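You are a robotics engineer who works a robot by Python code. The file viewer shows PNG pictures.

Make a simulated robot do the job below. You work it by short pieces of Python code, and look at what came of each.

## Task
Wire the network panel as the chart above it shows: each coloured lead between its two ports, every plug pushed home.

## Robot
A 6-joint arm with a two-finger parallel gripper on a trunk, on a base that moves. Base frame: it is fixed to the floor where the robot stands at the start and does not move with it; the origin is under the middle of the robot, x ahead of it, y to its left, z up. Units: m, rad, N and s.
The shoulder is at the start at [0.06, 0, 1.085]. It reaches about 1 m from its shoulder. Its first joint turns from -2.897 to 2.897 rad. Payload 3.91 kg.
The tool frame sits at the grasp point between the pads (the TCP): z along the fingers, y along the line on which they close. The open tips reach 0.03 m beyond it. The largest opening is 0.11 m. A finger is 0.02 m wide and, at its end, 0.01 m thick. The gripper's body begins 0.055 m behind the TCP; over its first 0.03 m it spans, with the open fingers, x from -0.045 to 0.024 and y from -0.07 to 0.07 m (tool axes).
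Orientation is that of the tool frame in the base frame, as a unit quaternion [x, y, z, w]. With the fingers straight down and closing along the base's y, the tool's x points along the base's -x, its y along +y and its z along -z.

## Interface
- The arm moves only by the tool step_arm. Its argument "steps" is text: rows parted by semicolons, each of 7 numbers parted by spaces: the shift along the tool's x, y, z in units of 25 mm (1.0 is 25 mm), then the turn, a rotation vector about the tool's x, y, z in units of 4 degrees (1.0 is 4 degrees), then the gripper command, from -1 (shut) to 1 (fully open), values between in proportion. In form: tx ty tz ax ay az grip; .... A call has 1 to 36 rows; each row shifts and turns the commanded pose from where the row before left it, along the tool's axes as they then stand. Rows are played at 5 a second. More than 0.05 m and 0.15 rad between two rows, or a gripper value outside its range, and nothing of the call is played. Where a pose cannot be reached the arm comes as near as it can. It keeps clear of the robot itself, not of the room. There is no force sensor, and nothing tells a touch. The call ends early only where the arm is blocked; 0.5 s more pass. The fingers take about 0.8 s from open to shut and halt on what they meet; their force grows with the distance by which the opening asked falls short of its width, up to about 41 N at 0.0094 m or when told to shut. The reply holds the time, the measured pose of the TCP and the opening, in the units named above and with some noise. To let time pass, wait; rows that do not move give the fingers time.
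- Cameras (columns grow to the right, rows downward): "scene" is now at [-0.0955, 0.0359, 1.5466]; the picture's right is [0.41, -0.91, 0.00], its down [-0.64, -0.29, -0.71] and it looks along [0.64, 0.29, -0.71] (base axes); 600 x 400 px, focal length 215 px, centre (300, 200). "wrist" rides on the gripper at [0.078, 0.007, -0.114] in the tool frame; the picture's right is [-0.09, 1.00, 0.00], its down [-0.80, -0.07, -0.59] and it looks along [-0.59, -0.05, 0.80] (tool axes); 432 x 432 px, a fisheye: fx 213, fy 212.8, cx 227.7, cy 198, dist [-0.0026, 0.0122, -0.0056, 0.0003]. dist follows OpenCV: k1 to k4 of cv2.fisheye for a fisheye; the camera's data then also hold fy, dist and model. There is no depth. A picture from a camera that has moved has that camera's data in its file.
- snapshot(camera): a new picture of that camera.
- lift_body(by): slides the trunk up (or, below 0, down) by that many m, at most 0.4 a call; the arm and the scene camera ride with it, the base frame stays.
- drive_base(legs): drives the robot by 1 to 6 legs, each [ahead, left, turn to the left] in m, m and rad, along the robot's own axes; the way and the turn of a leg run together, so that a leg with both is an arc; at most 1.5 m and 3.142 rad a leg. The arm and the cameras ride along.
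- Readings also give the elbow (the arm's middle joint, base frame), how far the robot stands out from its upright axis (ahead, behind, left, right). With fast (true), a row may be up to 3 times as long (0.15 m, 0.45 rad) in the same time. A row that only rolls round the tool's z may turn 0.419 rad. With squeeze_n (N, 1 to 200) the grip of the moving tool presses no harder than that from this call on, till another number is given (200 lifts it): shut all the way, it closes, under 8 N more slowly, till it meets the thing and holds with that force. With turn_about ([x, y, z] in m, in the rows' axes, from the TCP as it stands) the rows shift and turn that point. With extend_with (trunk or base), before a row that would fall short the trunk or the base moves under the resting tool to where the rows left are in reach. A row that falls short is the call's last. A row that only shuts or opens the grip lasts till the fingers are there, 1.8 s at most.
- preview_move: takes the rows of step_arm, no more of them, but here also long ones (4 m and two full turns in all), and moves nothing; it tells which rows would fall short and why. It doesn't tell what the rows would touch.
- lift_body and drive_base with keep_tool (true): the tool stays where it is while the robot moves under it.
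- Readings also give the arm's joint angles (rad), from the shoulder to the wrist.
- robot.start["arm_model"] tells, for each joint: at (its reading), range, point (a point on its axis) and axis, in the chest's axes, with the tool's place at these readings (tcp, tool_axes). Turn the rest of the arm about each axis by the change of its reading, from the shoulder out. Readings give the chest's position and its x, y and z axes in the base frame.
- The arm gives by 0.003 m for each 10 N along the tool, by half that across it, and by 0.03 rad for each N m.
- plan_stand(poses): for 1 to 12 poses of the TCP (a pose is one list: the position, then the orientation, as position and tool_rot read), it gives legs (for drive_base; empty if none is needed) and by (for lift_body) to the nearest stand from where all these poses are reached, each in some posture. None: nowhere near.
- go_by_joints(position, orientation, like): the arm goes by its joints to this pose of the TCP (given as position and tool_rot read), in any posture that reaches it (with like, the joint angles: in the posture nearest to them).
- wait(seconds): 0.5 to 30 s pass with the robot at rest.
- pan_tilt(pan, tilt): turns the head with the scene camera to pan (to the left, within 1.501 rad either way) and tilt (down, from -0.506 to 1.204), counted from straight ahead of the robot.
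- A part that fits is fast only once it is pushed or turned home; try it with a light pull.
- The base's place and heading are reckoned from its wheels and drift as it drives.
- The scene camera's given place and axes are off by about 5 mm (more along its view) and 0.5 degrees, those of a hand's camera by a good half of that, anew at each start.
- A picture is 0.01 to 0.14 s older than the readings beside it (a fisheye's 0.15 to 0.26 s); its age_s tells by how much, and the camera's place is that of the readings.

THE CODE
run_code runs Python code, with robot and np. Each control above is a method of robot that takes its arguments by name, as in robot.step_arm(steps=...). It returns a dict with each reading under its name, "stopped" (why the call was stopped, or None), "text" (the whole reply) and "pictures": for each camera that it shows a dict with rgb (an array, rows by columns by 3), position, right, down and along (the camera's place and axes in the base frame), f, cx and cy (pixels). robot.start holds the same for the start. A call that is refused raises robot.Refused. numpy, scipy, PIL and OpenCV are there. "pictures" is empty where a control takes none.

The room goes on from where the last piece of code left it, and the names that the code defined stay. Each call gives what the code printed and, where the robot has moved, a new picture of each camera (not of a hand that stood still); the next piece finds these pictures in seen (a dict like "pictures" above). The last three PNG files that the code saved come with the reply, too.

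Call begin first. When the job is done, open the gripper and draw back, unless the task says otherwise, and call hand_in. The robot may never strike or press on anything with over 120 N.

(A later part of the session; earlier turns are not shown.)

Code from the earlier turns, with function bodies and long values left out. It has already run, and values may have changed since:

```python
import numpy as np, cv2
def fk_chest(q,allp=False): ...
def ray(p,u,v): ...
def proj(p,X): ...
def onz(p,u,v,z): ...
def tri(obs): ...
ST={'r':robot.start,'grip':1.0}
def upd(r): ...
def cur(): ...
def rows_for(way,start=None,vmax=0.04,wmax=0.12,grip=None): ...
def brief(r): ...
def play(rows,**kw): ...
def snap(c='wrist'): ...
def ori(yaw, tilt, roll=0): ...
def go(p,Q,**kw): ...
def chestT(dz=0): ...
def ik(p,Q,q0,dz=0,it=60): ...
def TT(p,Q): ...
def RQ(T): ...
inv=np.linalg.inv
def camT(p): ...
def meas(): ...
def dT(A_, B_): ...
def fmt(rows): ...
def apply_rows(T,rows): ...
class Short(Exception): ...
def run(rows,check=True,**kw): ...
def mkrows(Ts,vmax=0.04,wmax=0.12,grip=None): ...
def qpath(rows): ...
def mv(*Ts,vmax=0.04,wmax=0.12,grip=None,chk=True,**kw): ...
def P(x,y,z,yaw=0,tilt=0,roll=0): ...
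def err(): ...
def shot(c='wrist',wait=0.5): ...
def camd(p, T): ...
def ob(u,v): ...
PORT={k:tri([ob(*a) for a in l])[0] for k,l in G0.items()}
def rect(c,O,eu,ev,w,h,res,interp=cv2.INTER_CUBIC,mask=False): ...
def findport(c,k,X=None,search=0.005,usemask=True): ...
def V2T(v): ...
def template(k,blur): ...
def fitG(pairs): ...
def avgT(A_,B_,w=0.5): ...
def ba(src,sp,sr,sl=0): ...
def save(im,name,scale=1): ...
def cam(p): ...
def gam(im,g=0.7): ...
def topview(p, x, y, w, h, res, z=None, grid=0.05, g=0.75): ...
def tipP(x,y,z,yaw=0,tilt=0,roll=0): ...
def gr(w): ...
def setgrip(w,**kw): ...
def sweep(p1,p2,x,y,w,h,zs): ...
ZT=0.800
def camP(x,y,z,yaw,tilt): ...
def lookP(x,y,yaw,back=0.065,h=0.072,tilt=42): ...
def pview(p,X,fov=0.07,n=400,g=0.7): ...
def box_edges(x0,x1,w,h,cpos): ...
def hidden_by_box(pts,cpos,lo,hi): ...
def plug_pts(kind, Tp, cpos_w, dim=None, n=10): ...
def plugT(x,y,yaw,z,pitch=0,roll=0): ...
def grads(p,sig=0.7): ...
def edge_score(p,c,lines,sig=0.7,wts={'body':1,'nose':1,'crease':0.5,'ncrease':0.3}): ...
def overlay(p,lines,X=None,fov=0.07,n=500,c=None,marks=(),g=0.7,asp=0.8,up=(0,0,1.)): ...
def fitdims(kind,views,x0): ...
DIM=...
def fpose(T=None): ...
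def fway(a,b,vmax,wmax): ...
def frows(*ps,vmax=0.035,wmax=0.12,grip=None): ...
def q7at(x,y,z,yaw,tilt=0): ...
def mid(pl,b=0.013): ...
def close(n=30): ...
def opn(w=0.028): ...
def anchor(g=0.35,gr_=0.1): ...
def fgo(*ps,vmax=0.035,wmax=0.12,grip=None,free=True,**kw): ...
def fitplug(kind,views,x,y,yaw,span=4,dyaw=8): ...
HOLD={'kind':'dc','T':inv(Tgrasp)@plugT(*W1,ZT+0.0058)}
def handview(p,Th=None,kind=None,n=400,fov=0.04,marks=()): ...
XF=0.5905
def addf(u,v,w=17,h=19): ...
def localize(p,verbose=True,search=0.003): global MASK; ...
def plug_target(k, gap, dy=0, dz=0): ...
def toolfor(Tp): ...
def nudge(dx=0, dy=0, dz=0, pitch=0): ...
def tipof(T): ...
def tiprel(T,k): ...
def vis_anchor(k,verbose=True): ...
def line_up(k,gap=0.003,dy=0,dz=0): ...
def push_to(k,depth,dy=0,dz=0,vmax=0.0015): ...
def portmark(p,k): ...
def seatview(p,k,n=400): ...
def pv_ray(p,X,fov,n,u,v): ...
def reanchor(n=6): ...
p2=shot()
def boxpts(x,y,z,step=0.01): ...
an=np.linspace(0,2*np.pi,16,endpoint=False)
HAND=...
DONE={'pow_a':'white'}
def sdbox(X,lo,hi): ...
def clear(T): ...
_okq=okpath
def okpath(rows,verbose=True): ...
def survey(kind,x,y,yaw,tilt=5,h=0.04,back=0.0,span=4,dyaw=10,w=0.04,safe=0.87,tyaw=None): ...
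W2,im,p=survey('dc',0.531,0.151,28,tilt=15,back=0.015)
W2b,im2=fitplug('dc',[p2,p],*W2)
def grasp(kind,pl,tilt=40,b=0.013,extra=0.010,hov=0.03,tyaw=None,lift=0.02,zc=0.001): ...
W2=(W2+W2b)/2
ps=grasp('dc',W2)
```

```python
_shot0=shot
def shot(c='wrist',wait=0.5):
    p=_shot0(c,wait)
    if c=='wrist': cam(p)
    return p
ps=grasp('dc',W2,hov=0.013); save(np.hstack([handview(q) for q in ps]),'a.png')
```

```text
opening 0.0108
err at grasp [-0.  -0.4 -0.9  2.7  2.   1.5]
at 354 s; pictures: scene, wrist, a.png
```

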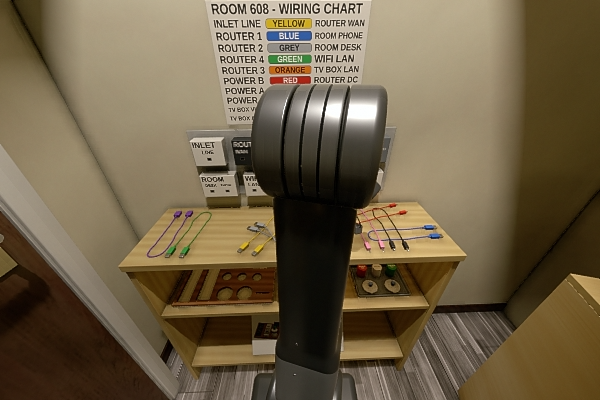

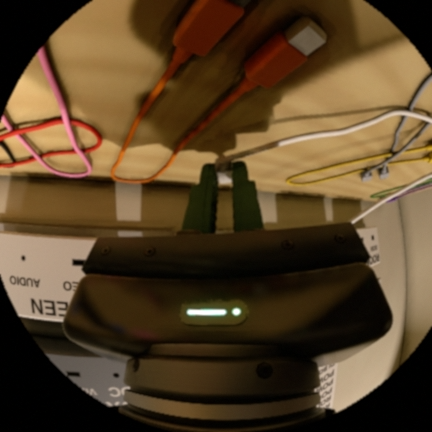

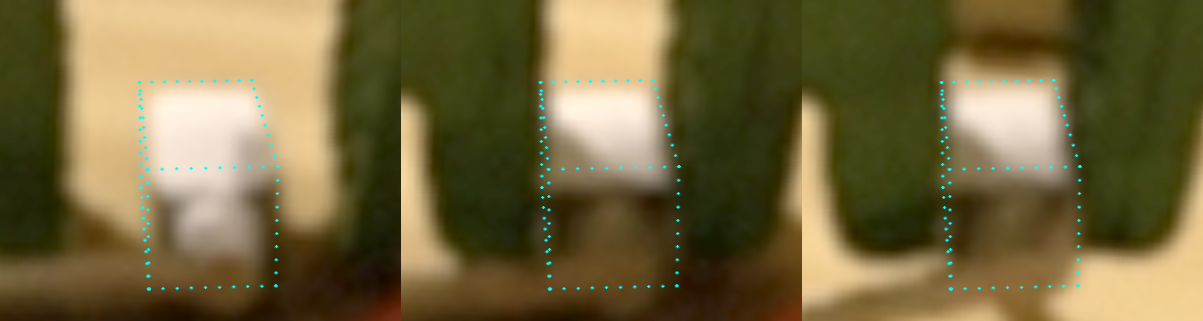

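```python
nudge(dz=-1.2)
def approach(k,via=(),gap=0.025):
    if via: fgo(*via,vmax=0.015,free=False)
    f=fpose(toolfor(plug_target(k,gap+0.02))); fgo(f,vmax=0.015)
    f=fpose(toolfor(plug_target(k,gap))); fgo(f,vmax=0.012)
    p=vis_anchor(k); return p
k='wifi_dc'
p=approach(k,[(0.50,0.16,0.935,10,40),(0.51,0.32,0.935,0,40)])
save(handview(p,n=600,fov=0.05,marks=portmark(p,k)),'a.png')
```

```text
tip rel port [-24.37  -0.75   0.77]
at 361 s; pictures: scene, wrist, a.png
```

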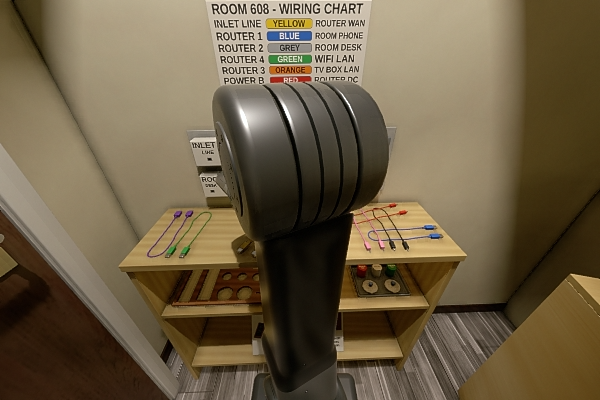

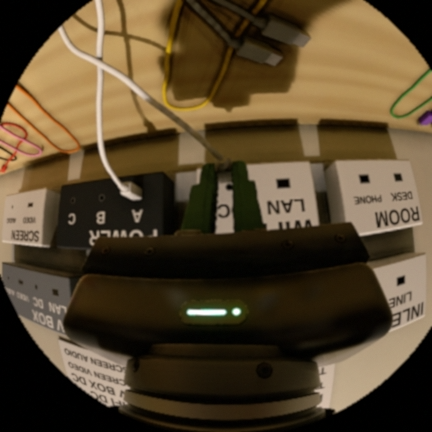

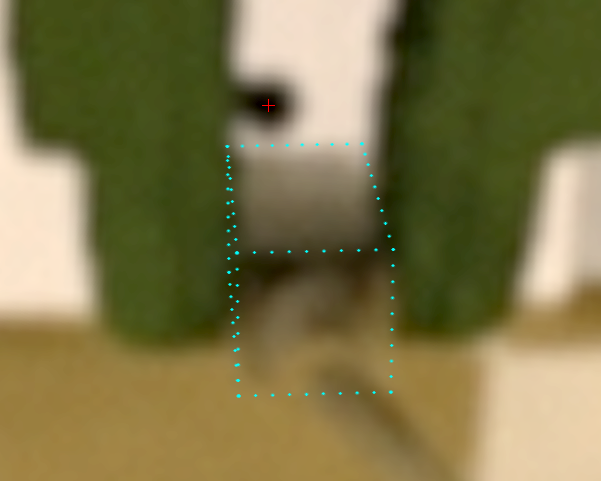

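```python
def push_to(k,depth,dy=0,dz=0,vmax=0.0015):
    mv(toolfor(plug_target(k,-depth,dy,dz)),vmax=vmax,chk=False)
    p=shot(wait=0.5); Tv=localize(p,False); return p,tiprel(Tv,k)
def insert(k,dy=0,dz=0,maxlag=5.5,lineup=True):
    l=DIM[HOLD['kind']][3]; dy*=1e-3; dz*=1e-3
    p0=line_up(k,dy=dy,dz=dz) if lineup else shot(); ims=[handview(p0,n=300,marks=portmark(p0,k) if lineup else ())]
    d=0.5; tr=[]; home=False
    while True:
        p,a=push_to(k,d*1e-3,dy,dz); tr.append((d,*a)); lag=d-a[0]
        if a[0]>l-2 and lag>4 and a[0]-tr[-2][1]<0.45: home=True; break
        if lag>(3.2 if a[0]<2 else maxlag) or d>l+8: break
        d+=1.5
    print(' | '.join('%.1f>%.1f(%.1f,%.1f)'%t for t in tr)); ims.append(handview(p,n=300,marks=portmark(p,k)))
    if home:
        h=a[0]; _,a1=push_to(k,(h-1.5)*1e-3,dy,dz); _,a2=push_to(k,(h+2.5)*1e-3,dy,dz); p,a3=push_to(k,(h+0.3)*1e-3,dy,dz)
        print('HOME at %.2f of %.1f; under pull %.2f; again %.2f'%(h,l,a1[0],a2[0])); ims.append(handview(p,n=300,marks=portmark(p,k)))
    else:
        push_to(k,max(a[0]+0.3,-1)*1e-3,dy,dz); print('NOT HOME')
    return home,np.hstack(ims)
def release(k,colour):
    opn(DIM[HOLD['kind']][1]*1e-3+0.009); f=fpose()
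    fgo((f[0]-0.012,f[1],f[2]+0.025),vmax=0.012,free=False); DONE[k]=colour
    fgo((f[0]-0.035,f[1],f[2]+0.05),vmax=0.02); p=shot(); localize(p,False); return seatview(p,k,n=300)
ok,im=insert(k)
if ok: im=np.hstack([im,release(k,'white')])
save(im,'a.png')
```

```text
tip rel port [-9.94  0.24 -0.3 ]
tip rel port [-3.46  0.56 -0.04]
tip rel port [-3.14 -0.17  0.49]
tip rel port [-2.59 -0.22 -0.13]
0.5>0.8(-0.6,-0.3) | 2.0>1.8(-0.2,-0.5) | 3.5>2.5(-0.2,-0.5) | 5.0>3.6(-0.2,-0.5) | 6.5>4.8(-0.2,-0.5) | 8.0>5.4(-0.2,-0.4) | 9.5>6.0(-0.2,-0.4) | 11.0>6.3(-0.3,-0.5) | 12.5>8.8(-0.2,-0.5) | 14.0>9.9(-0.2,-0.4) | 15.5>10.6(-0.2,-0.4) | 17.0>10.6(-0.3,-0.5)
HOME at 10.64 of 10.0; under pull 10.63; again 10.67
at 385 s; pictures: scene, wrist, a.png
```

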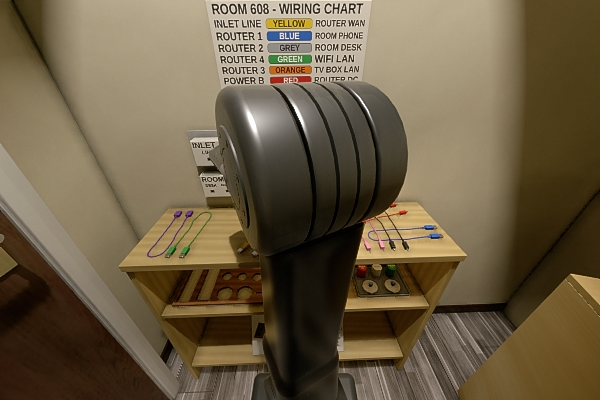

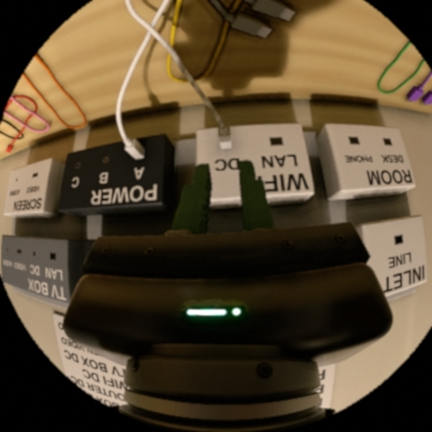

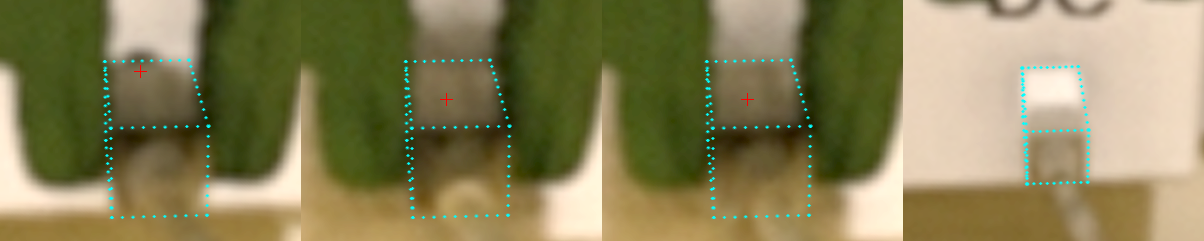

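```python
fgo((0.48,0.33,0.99,0,20),grip=0.11); pL0=shot()
fgo((0.47,0.43,0.96,0,10)); fgo((0.49,0.43,0.87,0,20)); pL=shot()
fgo((0.47,0.40,0.98,0,10),(0.47,0.0,0.98,0,10)); fgo((0.53,-0.04,0.84,0,30)); pR1=shot()
fgo((0.48,-0.04,0.84,0,10)); pR2=shot()
save(np.hstack([topview(pL0,0.48,0.32,0.34,0.34,0.0005),topview(pL,0.47,0.38,0.2,0.2,0.0002942)[:681]]),'a.png')
save(np.hstack([topview(pR1,0.54,-0.04,0.24,0.2,0.0003),topview(pR2,0.46,-0.04,0.24,0.2,0.0003)]),'b.png')
```

```text
at 398 s; pictures: scene, wrist, a.png, b.png
```

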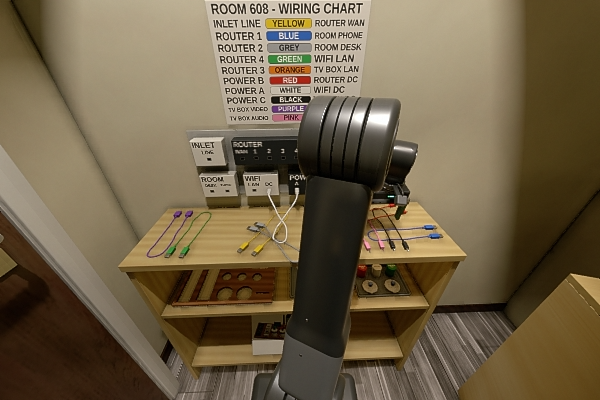

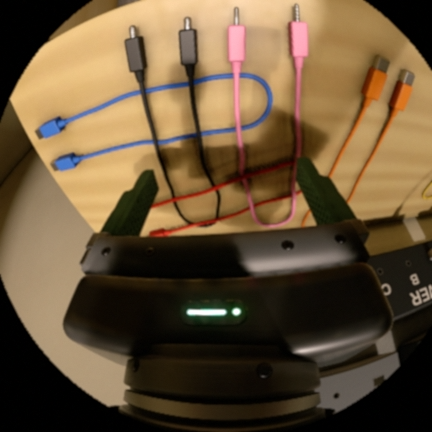

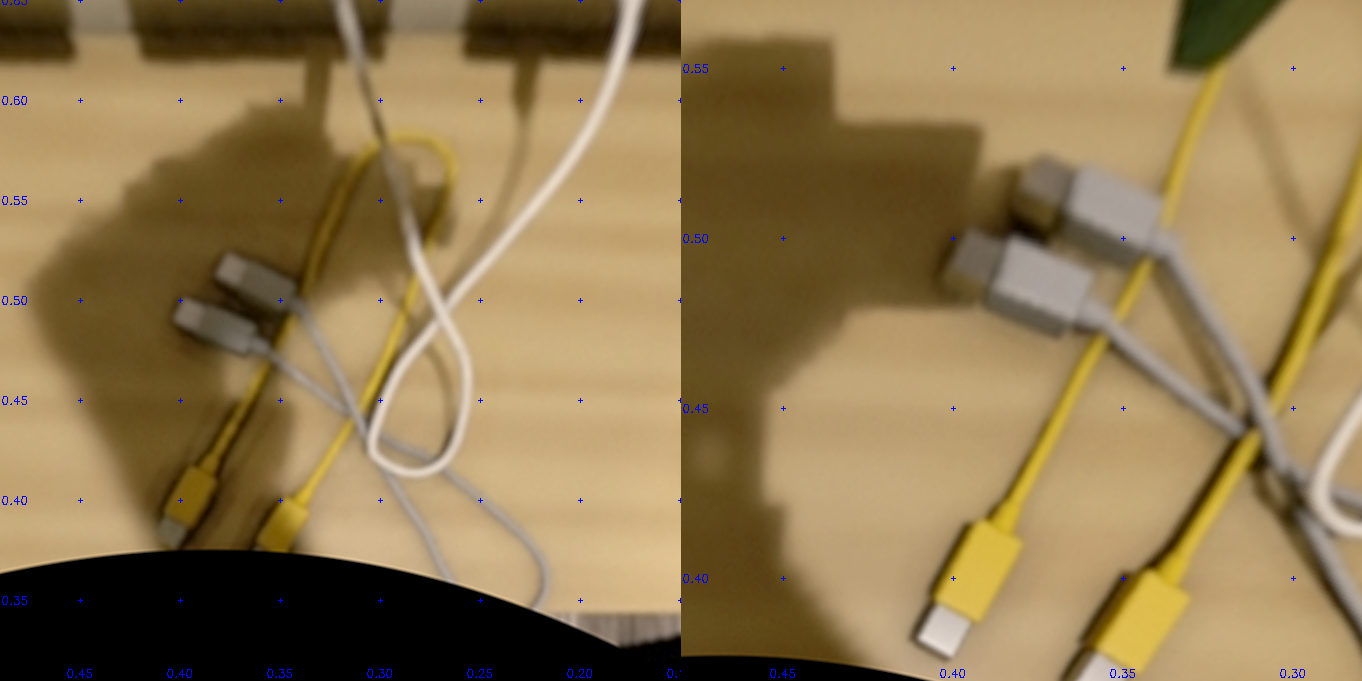

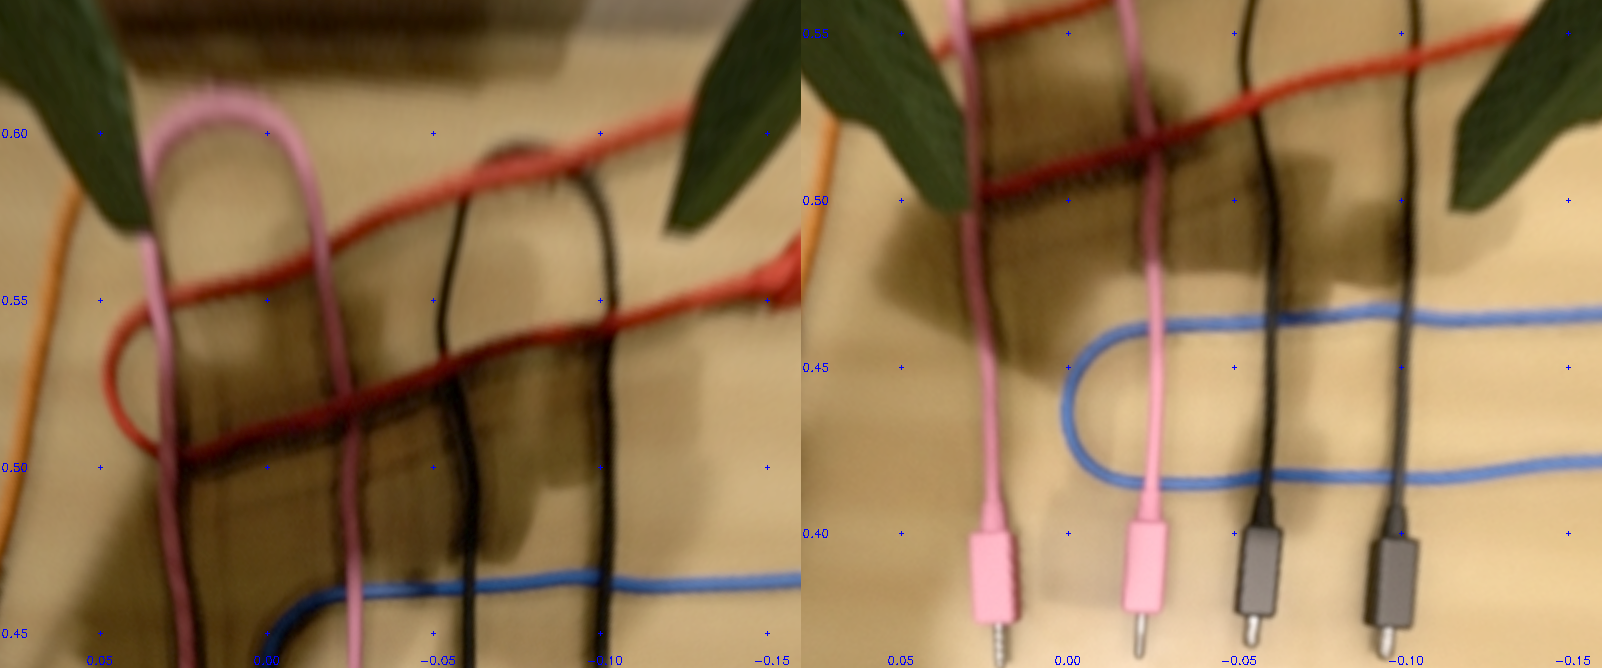

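```python
T=lookP(0.44,-0.065,0,back=0.075,h=0.075,tilt=42); fgo(fpose(T)); p=shot()
save(pview(p,(0.44,-0.06,0.803),fov=0.15,n=1000,g=0.6),'a.png')
```

```text
at 400 s; pictures: scene, wrist, a.png
```

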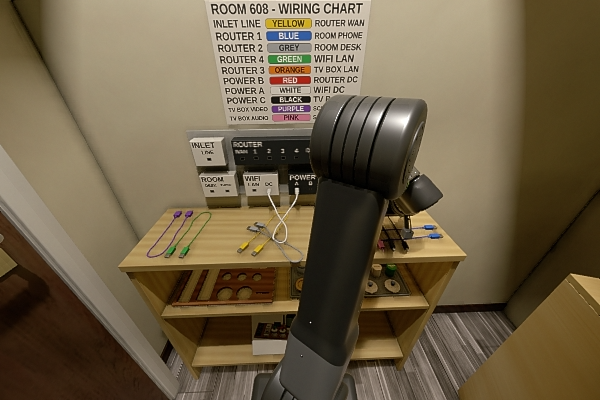

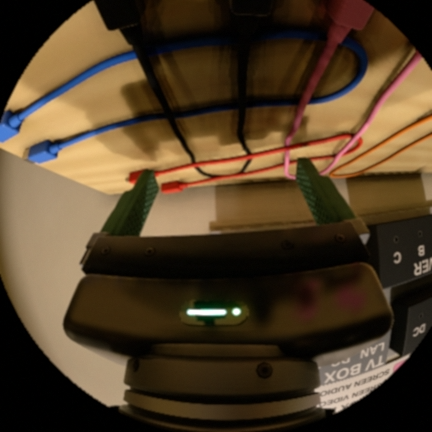

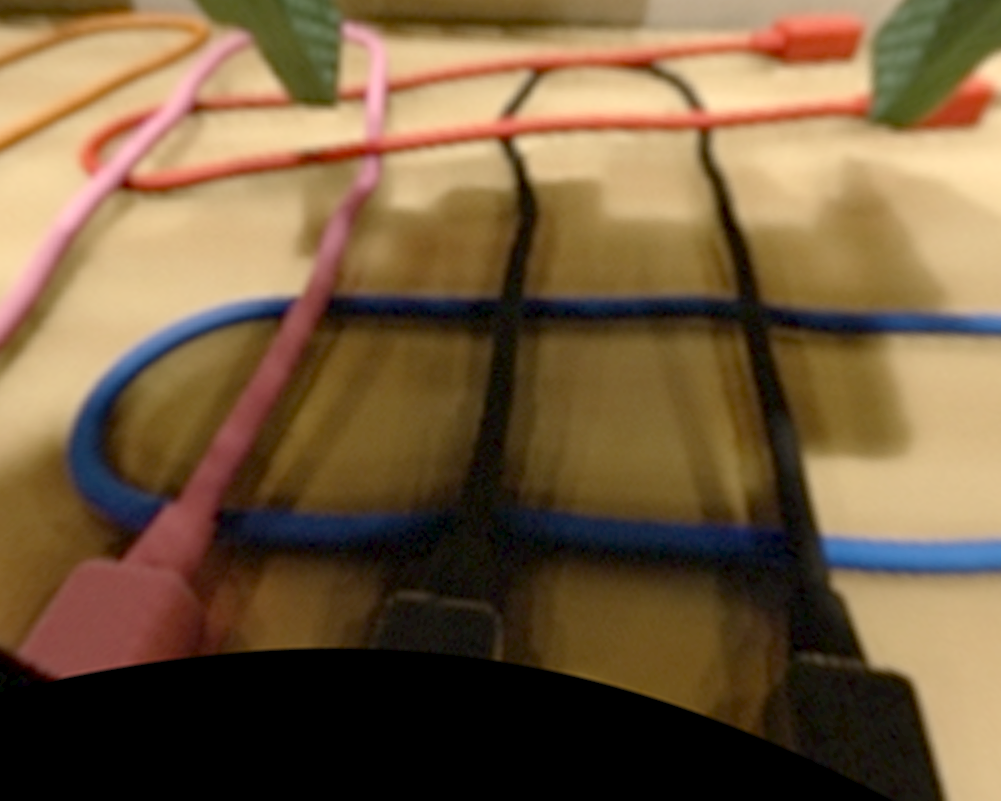

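```python
fgo((0.50,-0.07,0.88,0,25),(0.52,-0.17,0.88,0,15)); p=shot()
fgo((0.54,-0.17,0.85,0,30)); p2=shot()
save(np.hstack([topview(q,0.57,-0.16,0.24,0.2,0.0003,z=z,grid=0.02) for q,z in ((p,ZT),(p2,ZT))]),'a.png')
RB,im=fitplug('dc',[p,p2],0.560,-0.176,-77); RR,im2=fitplug('dc',[p,p2],0.606,-0.158,-77,span=6)
save(np.hstack([im,im2]),'b.png')
```

```text
plug [  0.5595  -0.1751 -74.2626] score 0.417
plug [  0.6098  -0.1576 -75.7329] score 0.422
at 403 s; pictures: scene, wrist, a.png, b.png
```

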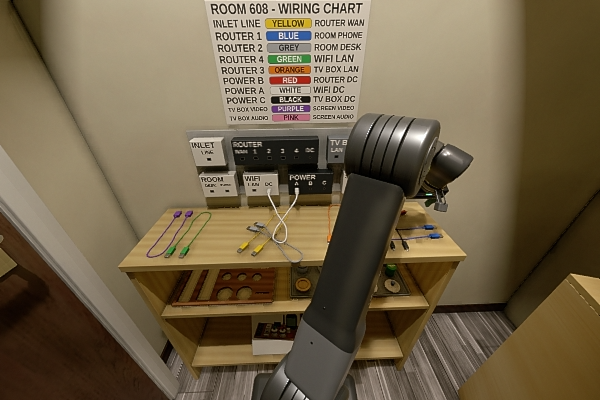

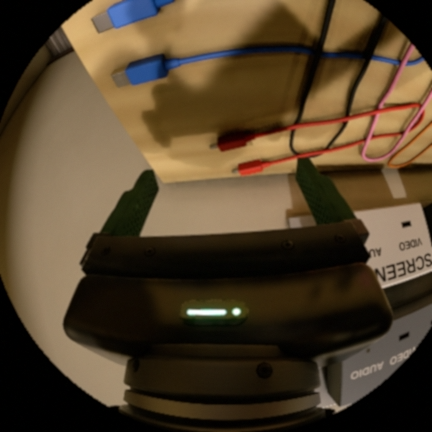

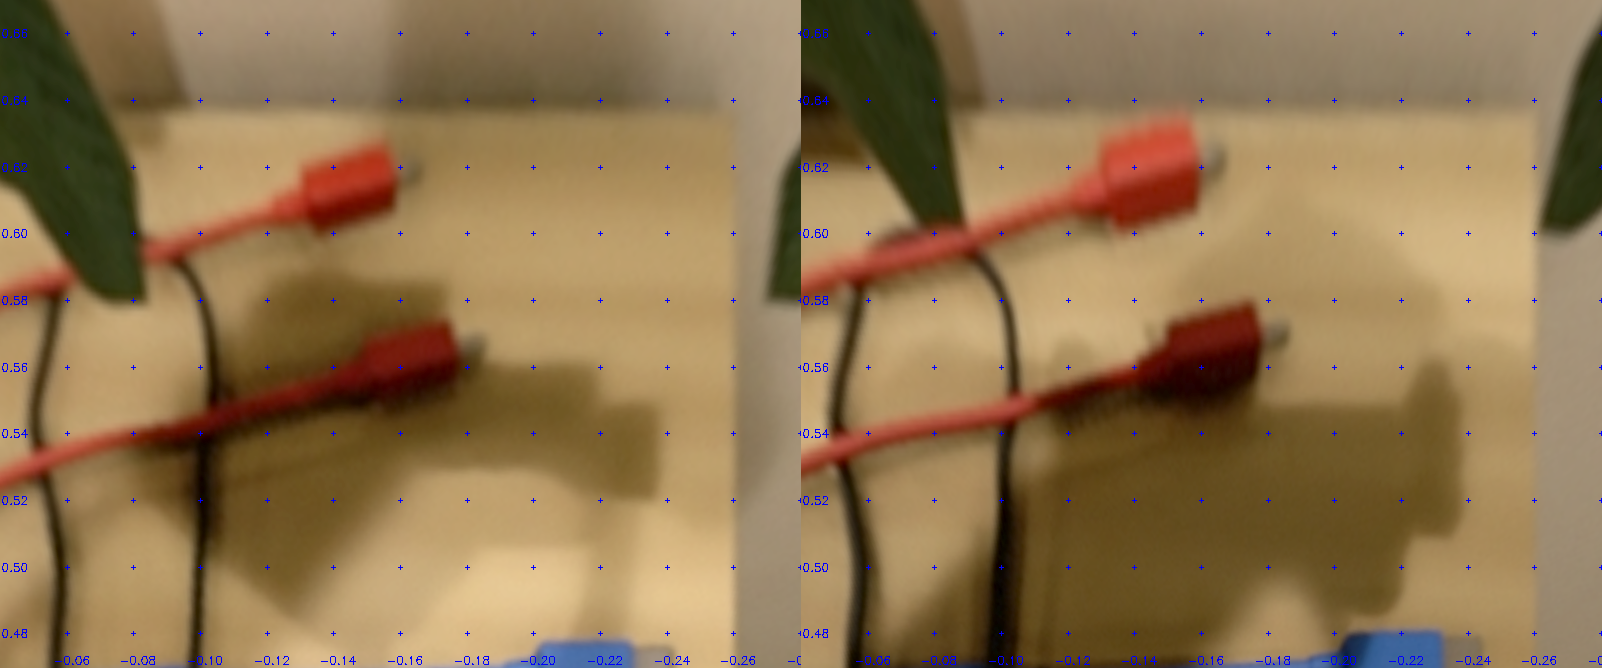

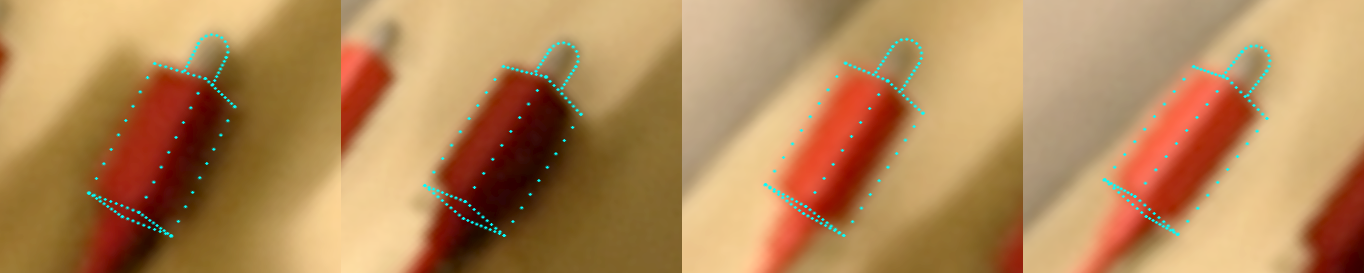

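```python
def vgrab(kind,pl,tyaw=None,roll=0,tilt=0,b=0.013,extra=0.010,zc=0.0015,safe=0.86):
    x,y=mid(pl,b); yw=pl[2] if tyaw is None else tyaw; w=DIM[kind][1]*1e-3+extra
    z=ZT+zc+(w/2+0.01)*abs(np.sin(np.radians(roll)))+0.01*abs(np.sin(np.radians(tilt))); f=fpose(); way=[]
    if np.hypot(f[0]-x,f[1]-y)>0.03 or abs(f[3]-yw)>25:
        if f[2]<safe: way.append((f[0],f[1],safe))
        way.append((x,y,safe,yw,tilt,roll))
    fgo(*way,(x,y,z+0.025,yw,tilt,roll),grip=w,wmax=0.14); fgo((x,y,z+0.014),vmax=0.012); fgo((x,y,z),vmax=0.007,free=False)
    o=close(20); return z
def vplace(x,y,z,yaw,w=0.024,up=0.02,via=(),tilt=None,roll=None):
    f=fpose(); fgo((f[0],f[1],z+up),*via,(x,y,z+up,yaw,tilt,roll),vmax=0.012,wmax=0.1,free=False); p=shot()
    fgo((x,y,z+0.0005),vmax=0.006,free=False); opn(w); upd(robot.wait(seconds=0.5)); fgo((x,y,ZT+0.045),vmax=0.012); return p,shot()
fgo((0.53,-0.17,0.86,-40,10),grip=0.022)
z=vgrab('dc',RB,roll=5)
pa,pb=vplace(0.515,-0.19,z,-40,up=0.012)
save(np.hstack([topview(q,0.53,-0.1,0.3,0.22,0.0004) for q in (pa,pb)]),'a.png')
```

```text
opening 0.0114
at 417 s; pictures: scene, wrist, a.png
```

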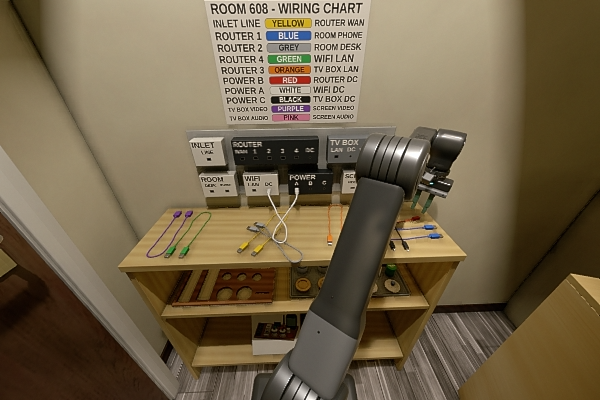

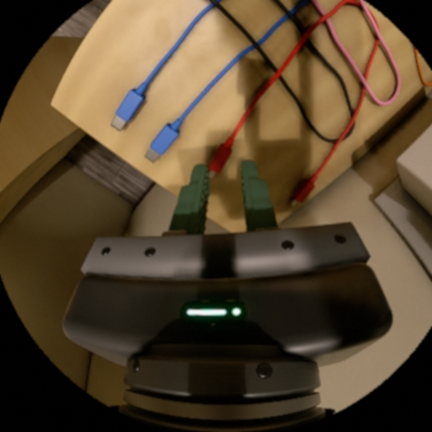

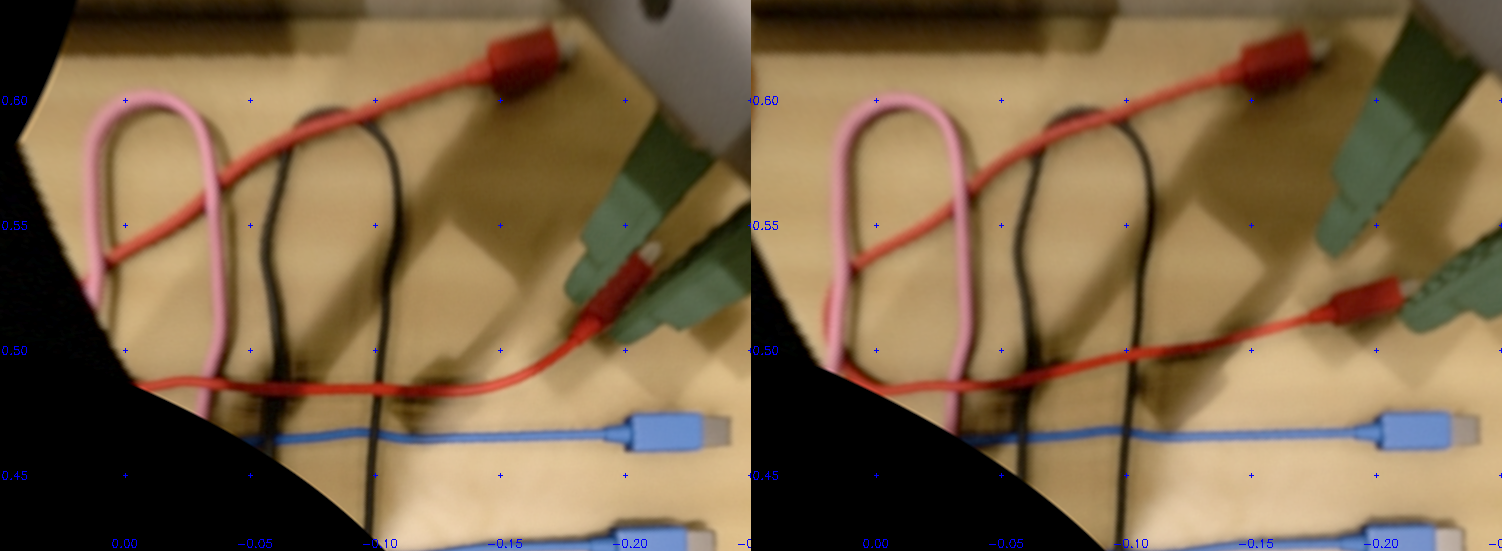

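```python
RB,im,p=survey('dc',0.519,-0.208,-76,tilt=0,span=5)
ps=grasp('dc',RB,lift=0.012); save(np.hstack([im]+[handview(q,n=340) for q in ps]),'a.png')
```

```text
plug [  0.5221  -0.2081 -74.73  ] score 0.471
opening 0.0107
err at grasp [ 0.4 -0.2 -0.9  4.2  1.4 -1.9]
at 426 s; pictures: scene, wrist, a.png
```

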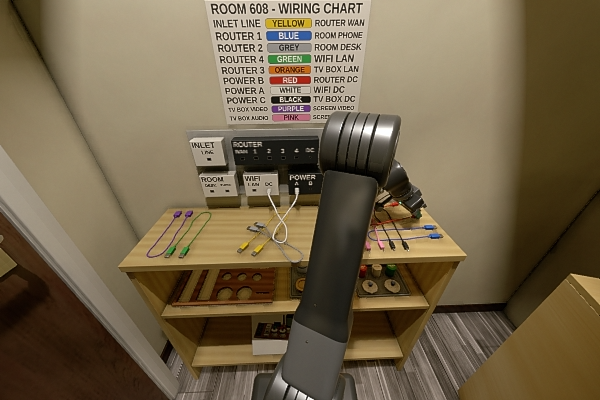

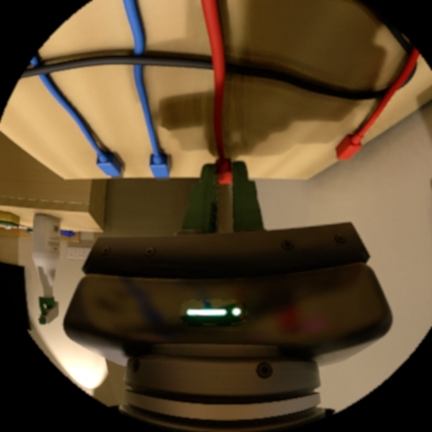

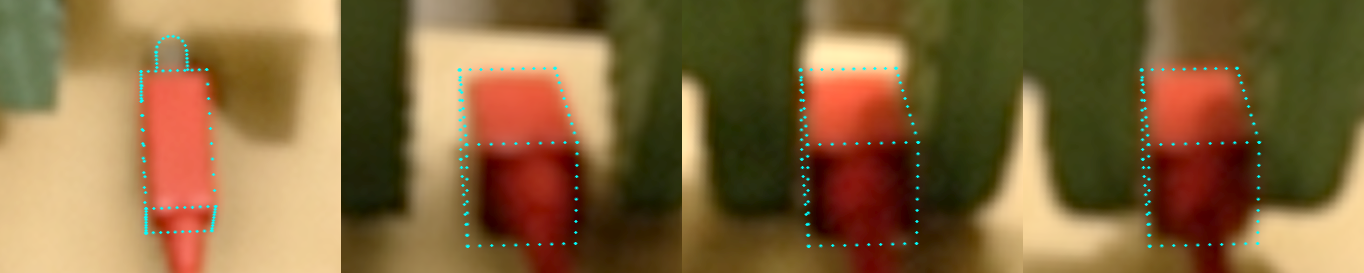

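```python
def headview(X,fov=0.5,n=600):
    S=shot('scene',0); return pview(S,X,fov=fov,n=n,g=0.8)
def lift(by):
    z0=ST['r']['chest position'][2]; r=upd(robot.lift_body(by=by)); ST['cmd'][2,3]+=by
    if r['stopped']: print(r['text'])
    print('chest',r['chest position'][2],'err',err()); anchor(0.7,0)
upd(robot.pan_tilt(pan=-0.45,tilt=0.55))
fgo((0.525,-0.245,0.83),vmax=0.008,free=False); pa=shot()
fgo((0.51,-0.22,0.95),vmax=0.01,free=False); pb=shot(); h1=headview((0.5,-0.08,0.85))
fgo((0.50,-0.15,1.05),vmax=0.01,free=False); pc_=shot(); h2=headview((0.5,-0.08,0.85))
save(np.hstack([gam(q['rgb'][:260]) for q in (pa,pb,pc_)]),'a.png',1.3); save(np.hstack([h1,h2]),'b.png')
```

```text
at 436 s; pictures: scene, wrist, a.png, b.png
```

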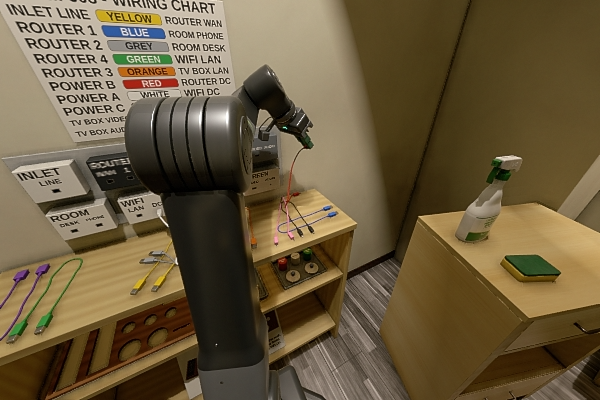

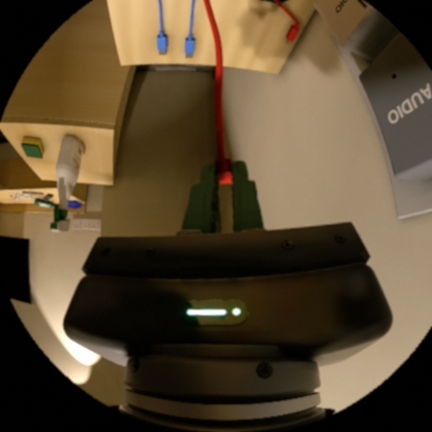

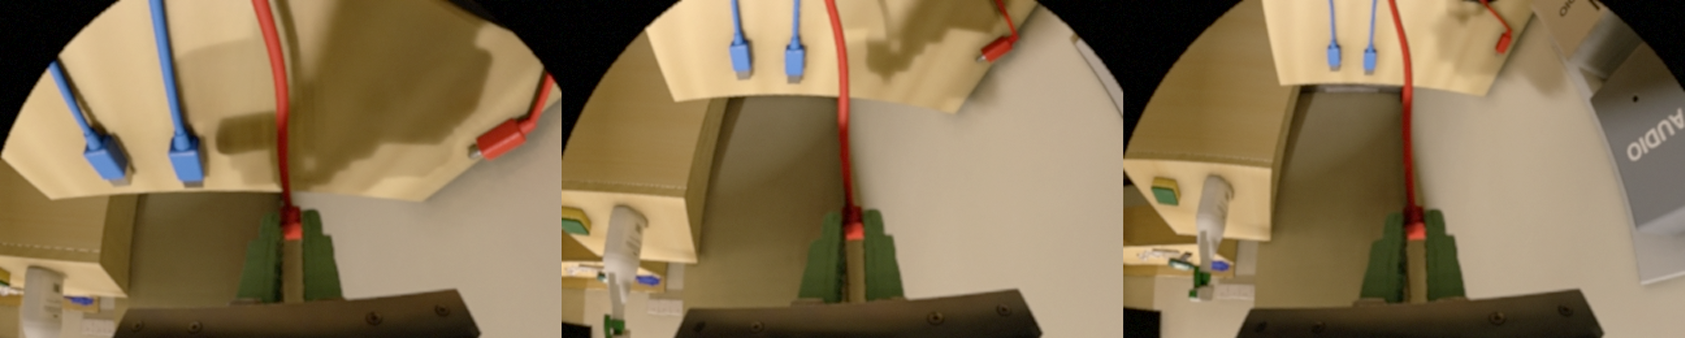

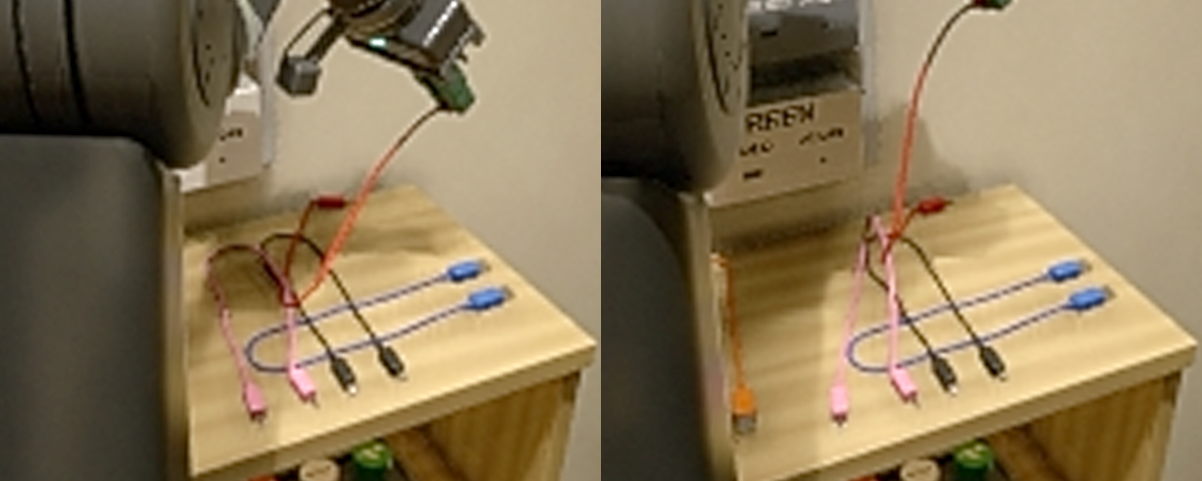

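```python
fgo((0.51,-0.03,1.07,-20),vmax=0.01,wmax=0.07,free=False); pa=shot()
fgo((0.53,0.05,1.12,10),vmax=0.008,wmax=0.05,free=False); pb=shot()
save(np.hstack([gam(q['rgb'][:220]) for q in (pa,pb)]),'a.png',2)
```

```text
at 445 s; pictures: scene, wrist, a.png
```

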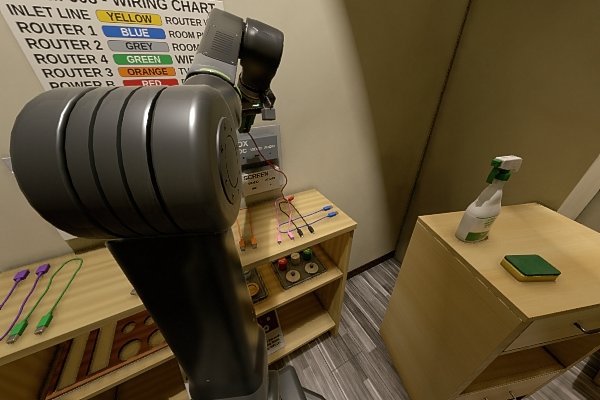

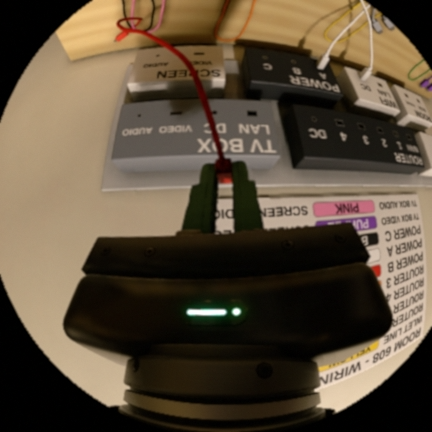

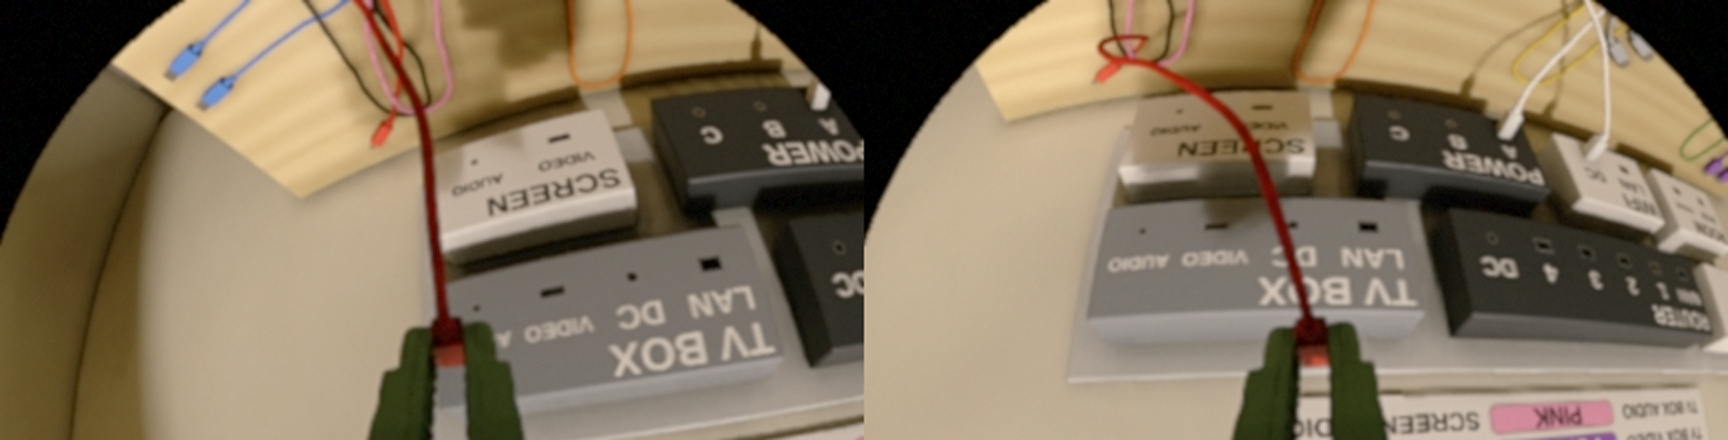

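```python
h0=headview((0.55,-0.06,0.87),fov=0.35,n=500)
fgo((0.50,0.03,1.14,0),vmax=0.008,wmax=0.05,free=False)
lift(0.06); h1=headview((0.55,-0.06,0.87),fov=0.35,n=500)
lift(0.06); upd(robot.wait(seconds=1)); h2=headview((0.55,-0.06,0.87),fov=0.35,n=500)
save(np.hstack([h0,h1,h2]),'a.png')
```

```text
chest 0.8394 err [ 0.1 -0.7  1.3  0.8 -0.6 -0.5]
chest 0.9012 err [ 0.2  0.2 -0.7  0.8 -0.6 -0.5]
at 452 s; pictures: scene, wrist, a.png
```

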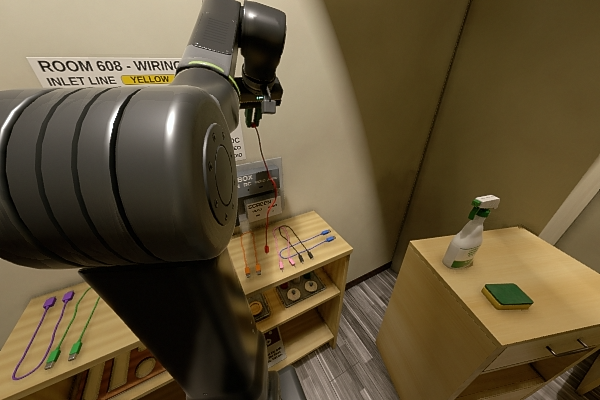

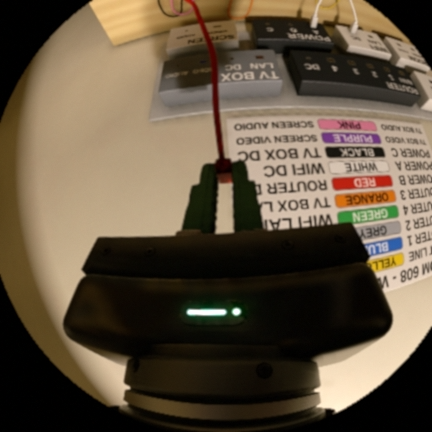

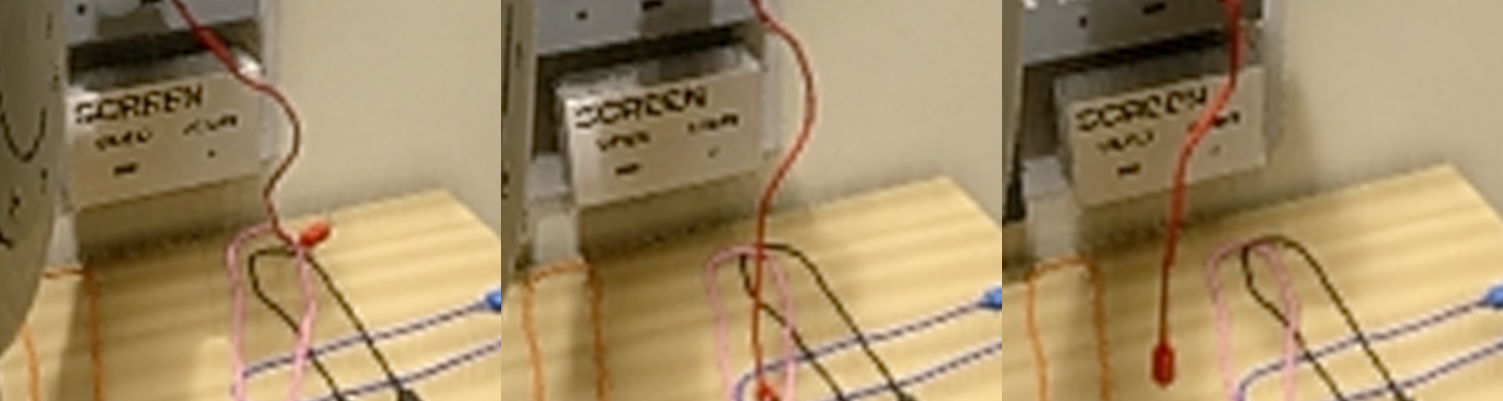

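```python
fgo((0.56,0.045,1.27,0),vmax=0.005,free=True); upd(robot.wait(seconds=2)); h0=headview((0.5,0.02,0.85),fov=0.35,n=500)
lift(-0.06); upd(robot.wait(seconds=1)); h1=headview((0.5,0.02,0.85),fov=0.35,n=500)
fgo((0.53,0.06,1.17,0),vmax=0.005); h2=headview((0.5,0.02,0.85),fov=0.35,n=500)
save(np.hstack([h0,h1,h2]),'a.png')
```

```text
chest 0.8402 err [-0.3  1.2  1.   0.8 -0.5 -0.5]
at 464 s; pictures: scene, wrist, a.png
```

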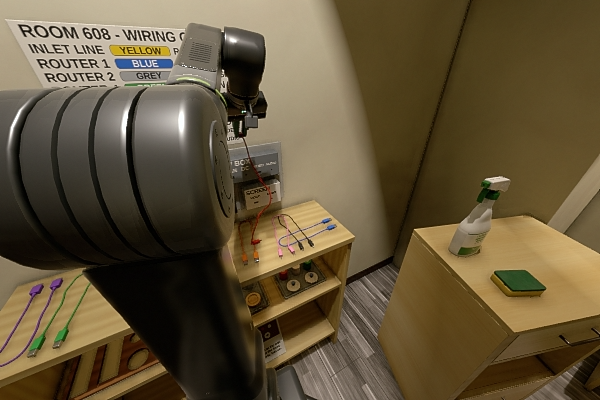

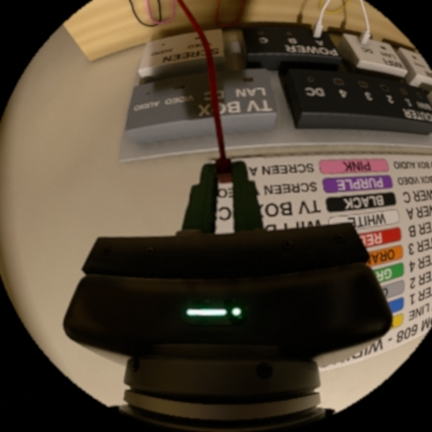

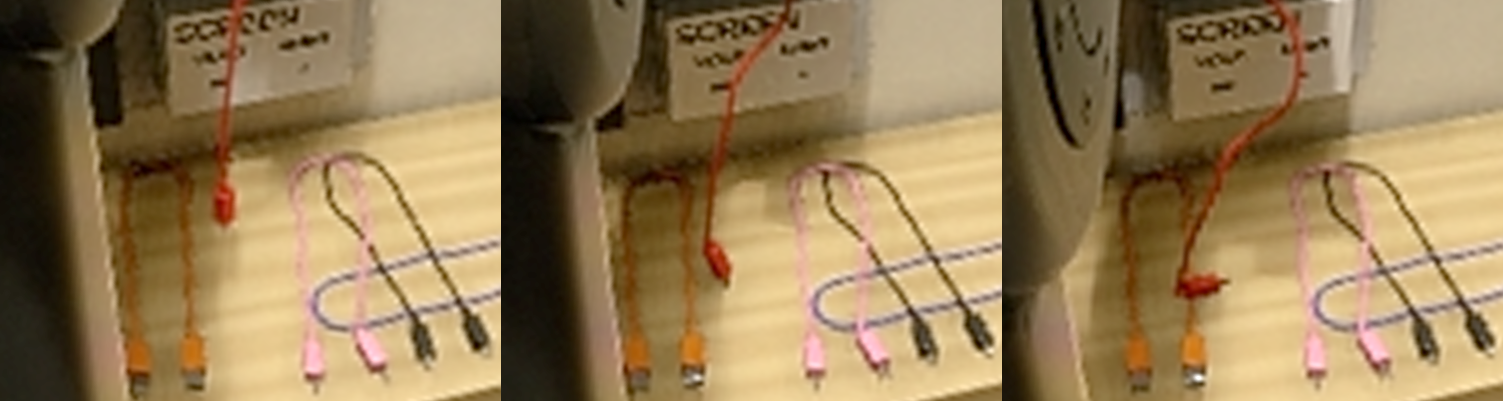

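```python
fgo((0.52,0.14,1.13,0),vmax=0.008); lift(-0.06); pa=shot()
fgo((0.50,0.17,0.99,0),vmax=0.008); pb=shot()
k='pow_b'; p=approach(k)
save(np.hstack([gam(q['rgb'][:220]) for q in (pa,pb)]),'a.png',1.5); save(handview(p,n=500,fov=0.05,marks=portmark(p,k)),'b.png')
```

```text
chest 0.7789 err [-0.5  0.1  1.1  1.2 -0.5 -2.1]
tip rel port [-24.52  -0.7    0.12]
at 476 s; pictures: scene, wrist, a.png, b.png
```

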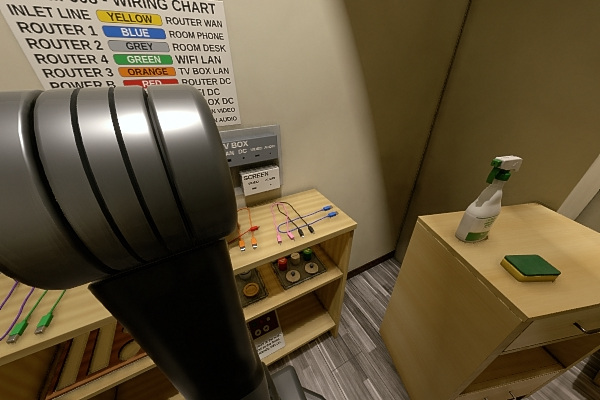

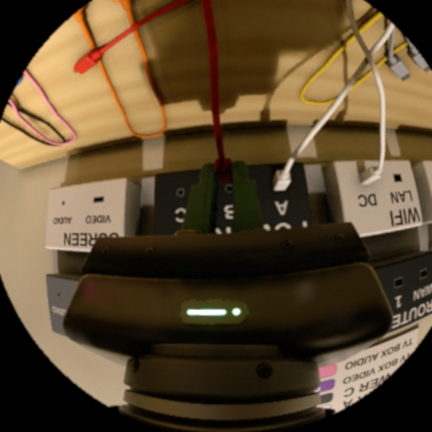

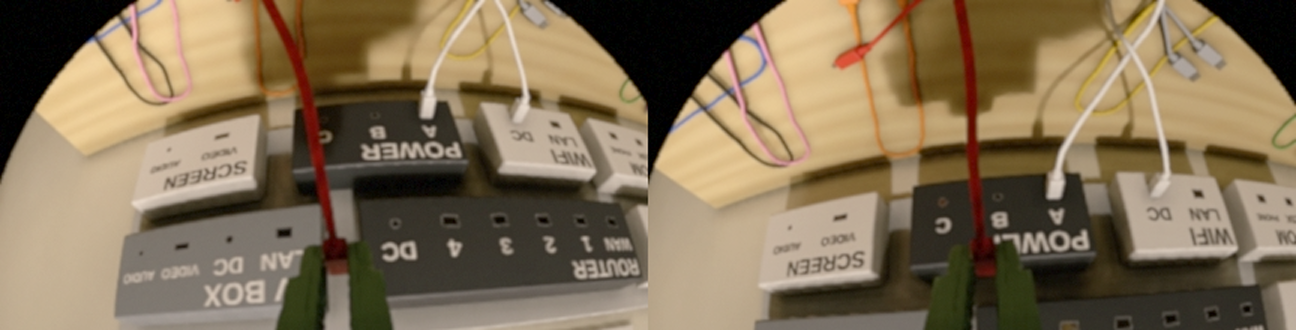

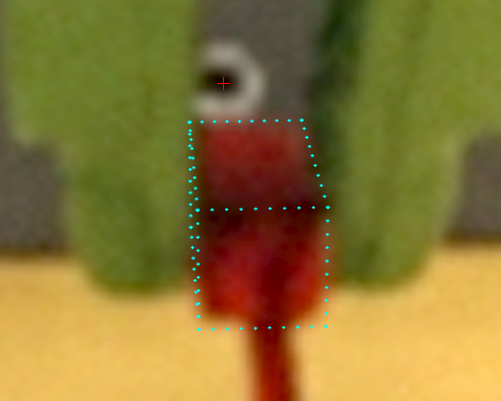

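```python
ok,im=insert(k)
if ok:
    im=np.hstack([im,release(k,'red')])
    fgo((0.49,0.10,0.96,0,15),grip=0.05); p=shot(); save(topview(p,0.47,0.08,0.4,0.3,0.0004),'b.png')
save(im,'a.png')
```

```text
tip rel port [-10.22  -0.15  -0.09]
tip rel port [-2.59 -0.23  0.  ]
0.5>-0.1(0.4,-0.1) | 2.0>1.2(-0.1,-0.6) | 3.5>2.1(-0.2,-0.2) | 5.0>3.0(-0.2,-0.3) | 6.5>4.1(-0.2,-0.2) | 8.0>4.8(-0.2,-0.2) | 9.5>5.8(-0.2,-0.2) | 11.0>6.5(-0.3,-0.2) | 12.5>7.2(-0.2,-0.2) | 14.0>9.8(-0.2,-0.3) | 15.5>10.9(-0.2,-0.3) | 17.0>10.9(-0.2,-0.3)
HOME at 10.95 of 10.0; under pull 10.96; again 11.03
at 500 s; pictures: scene, wrist, b.png, a.png
```

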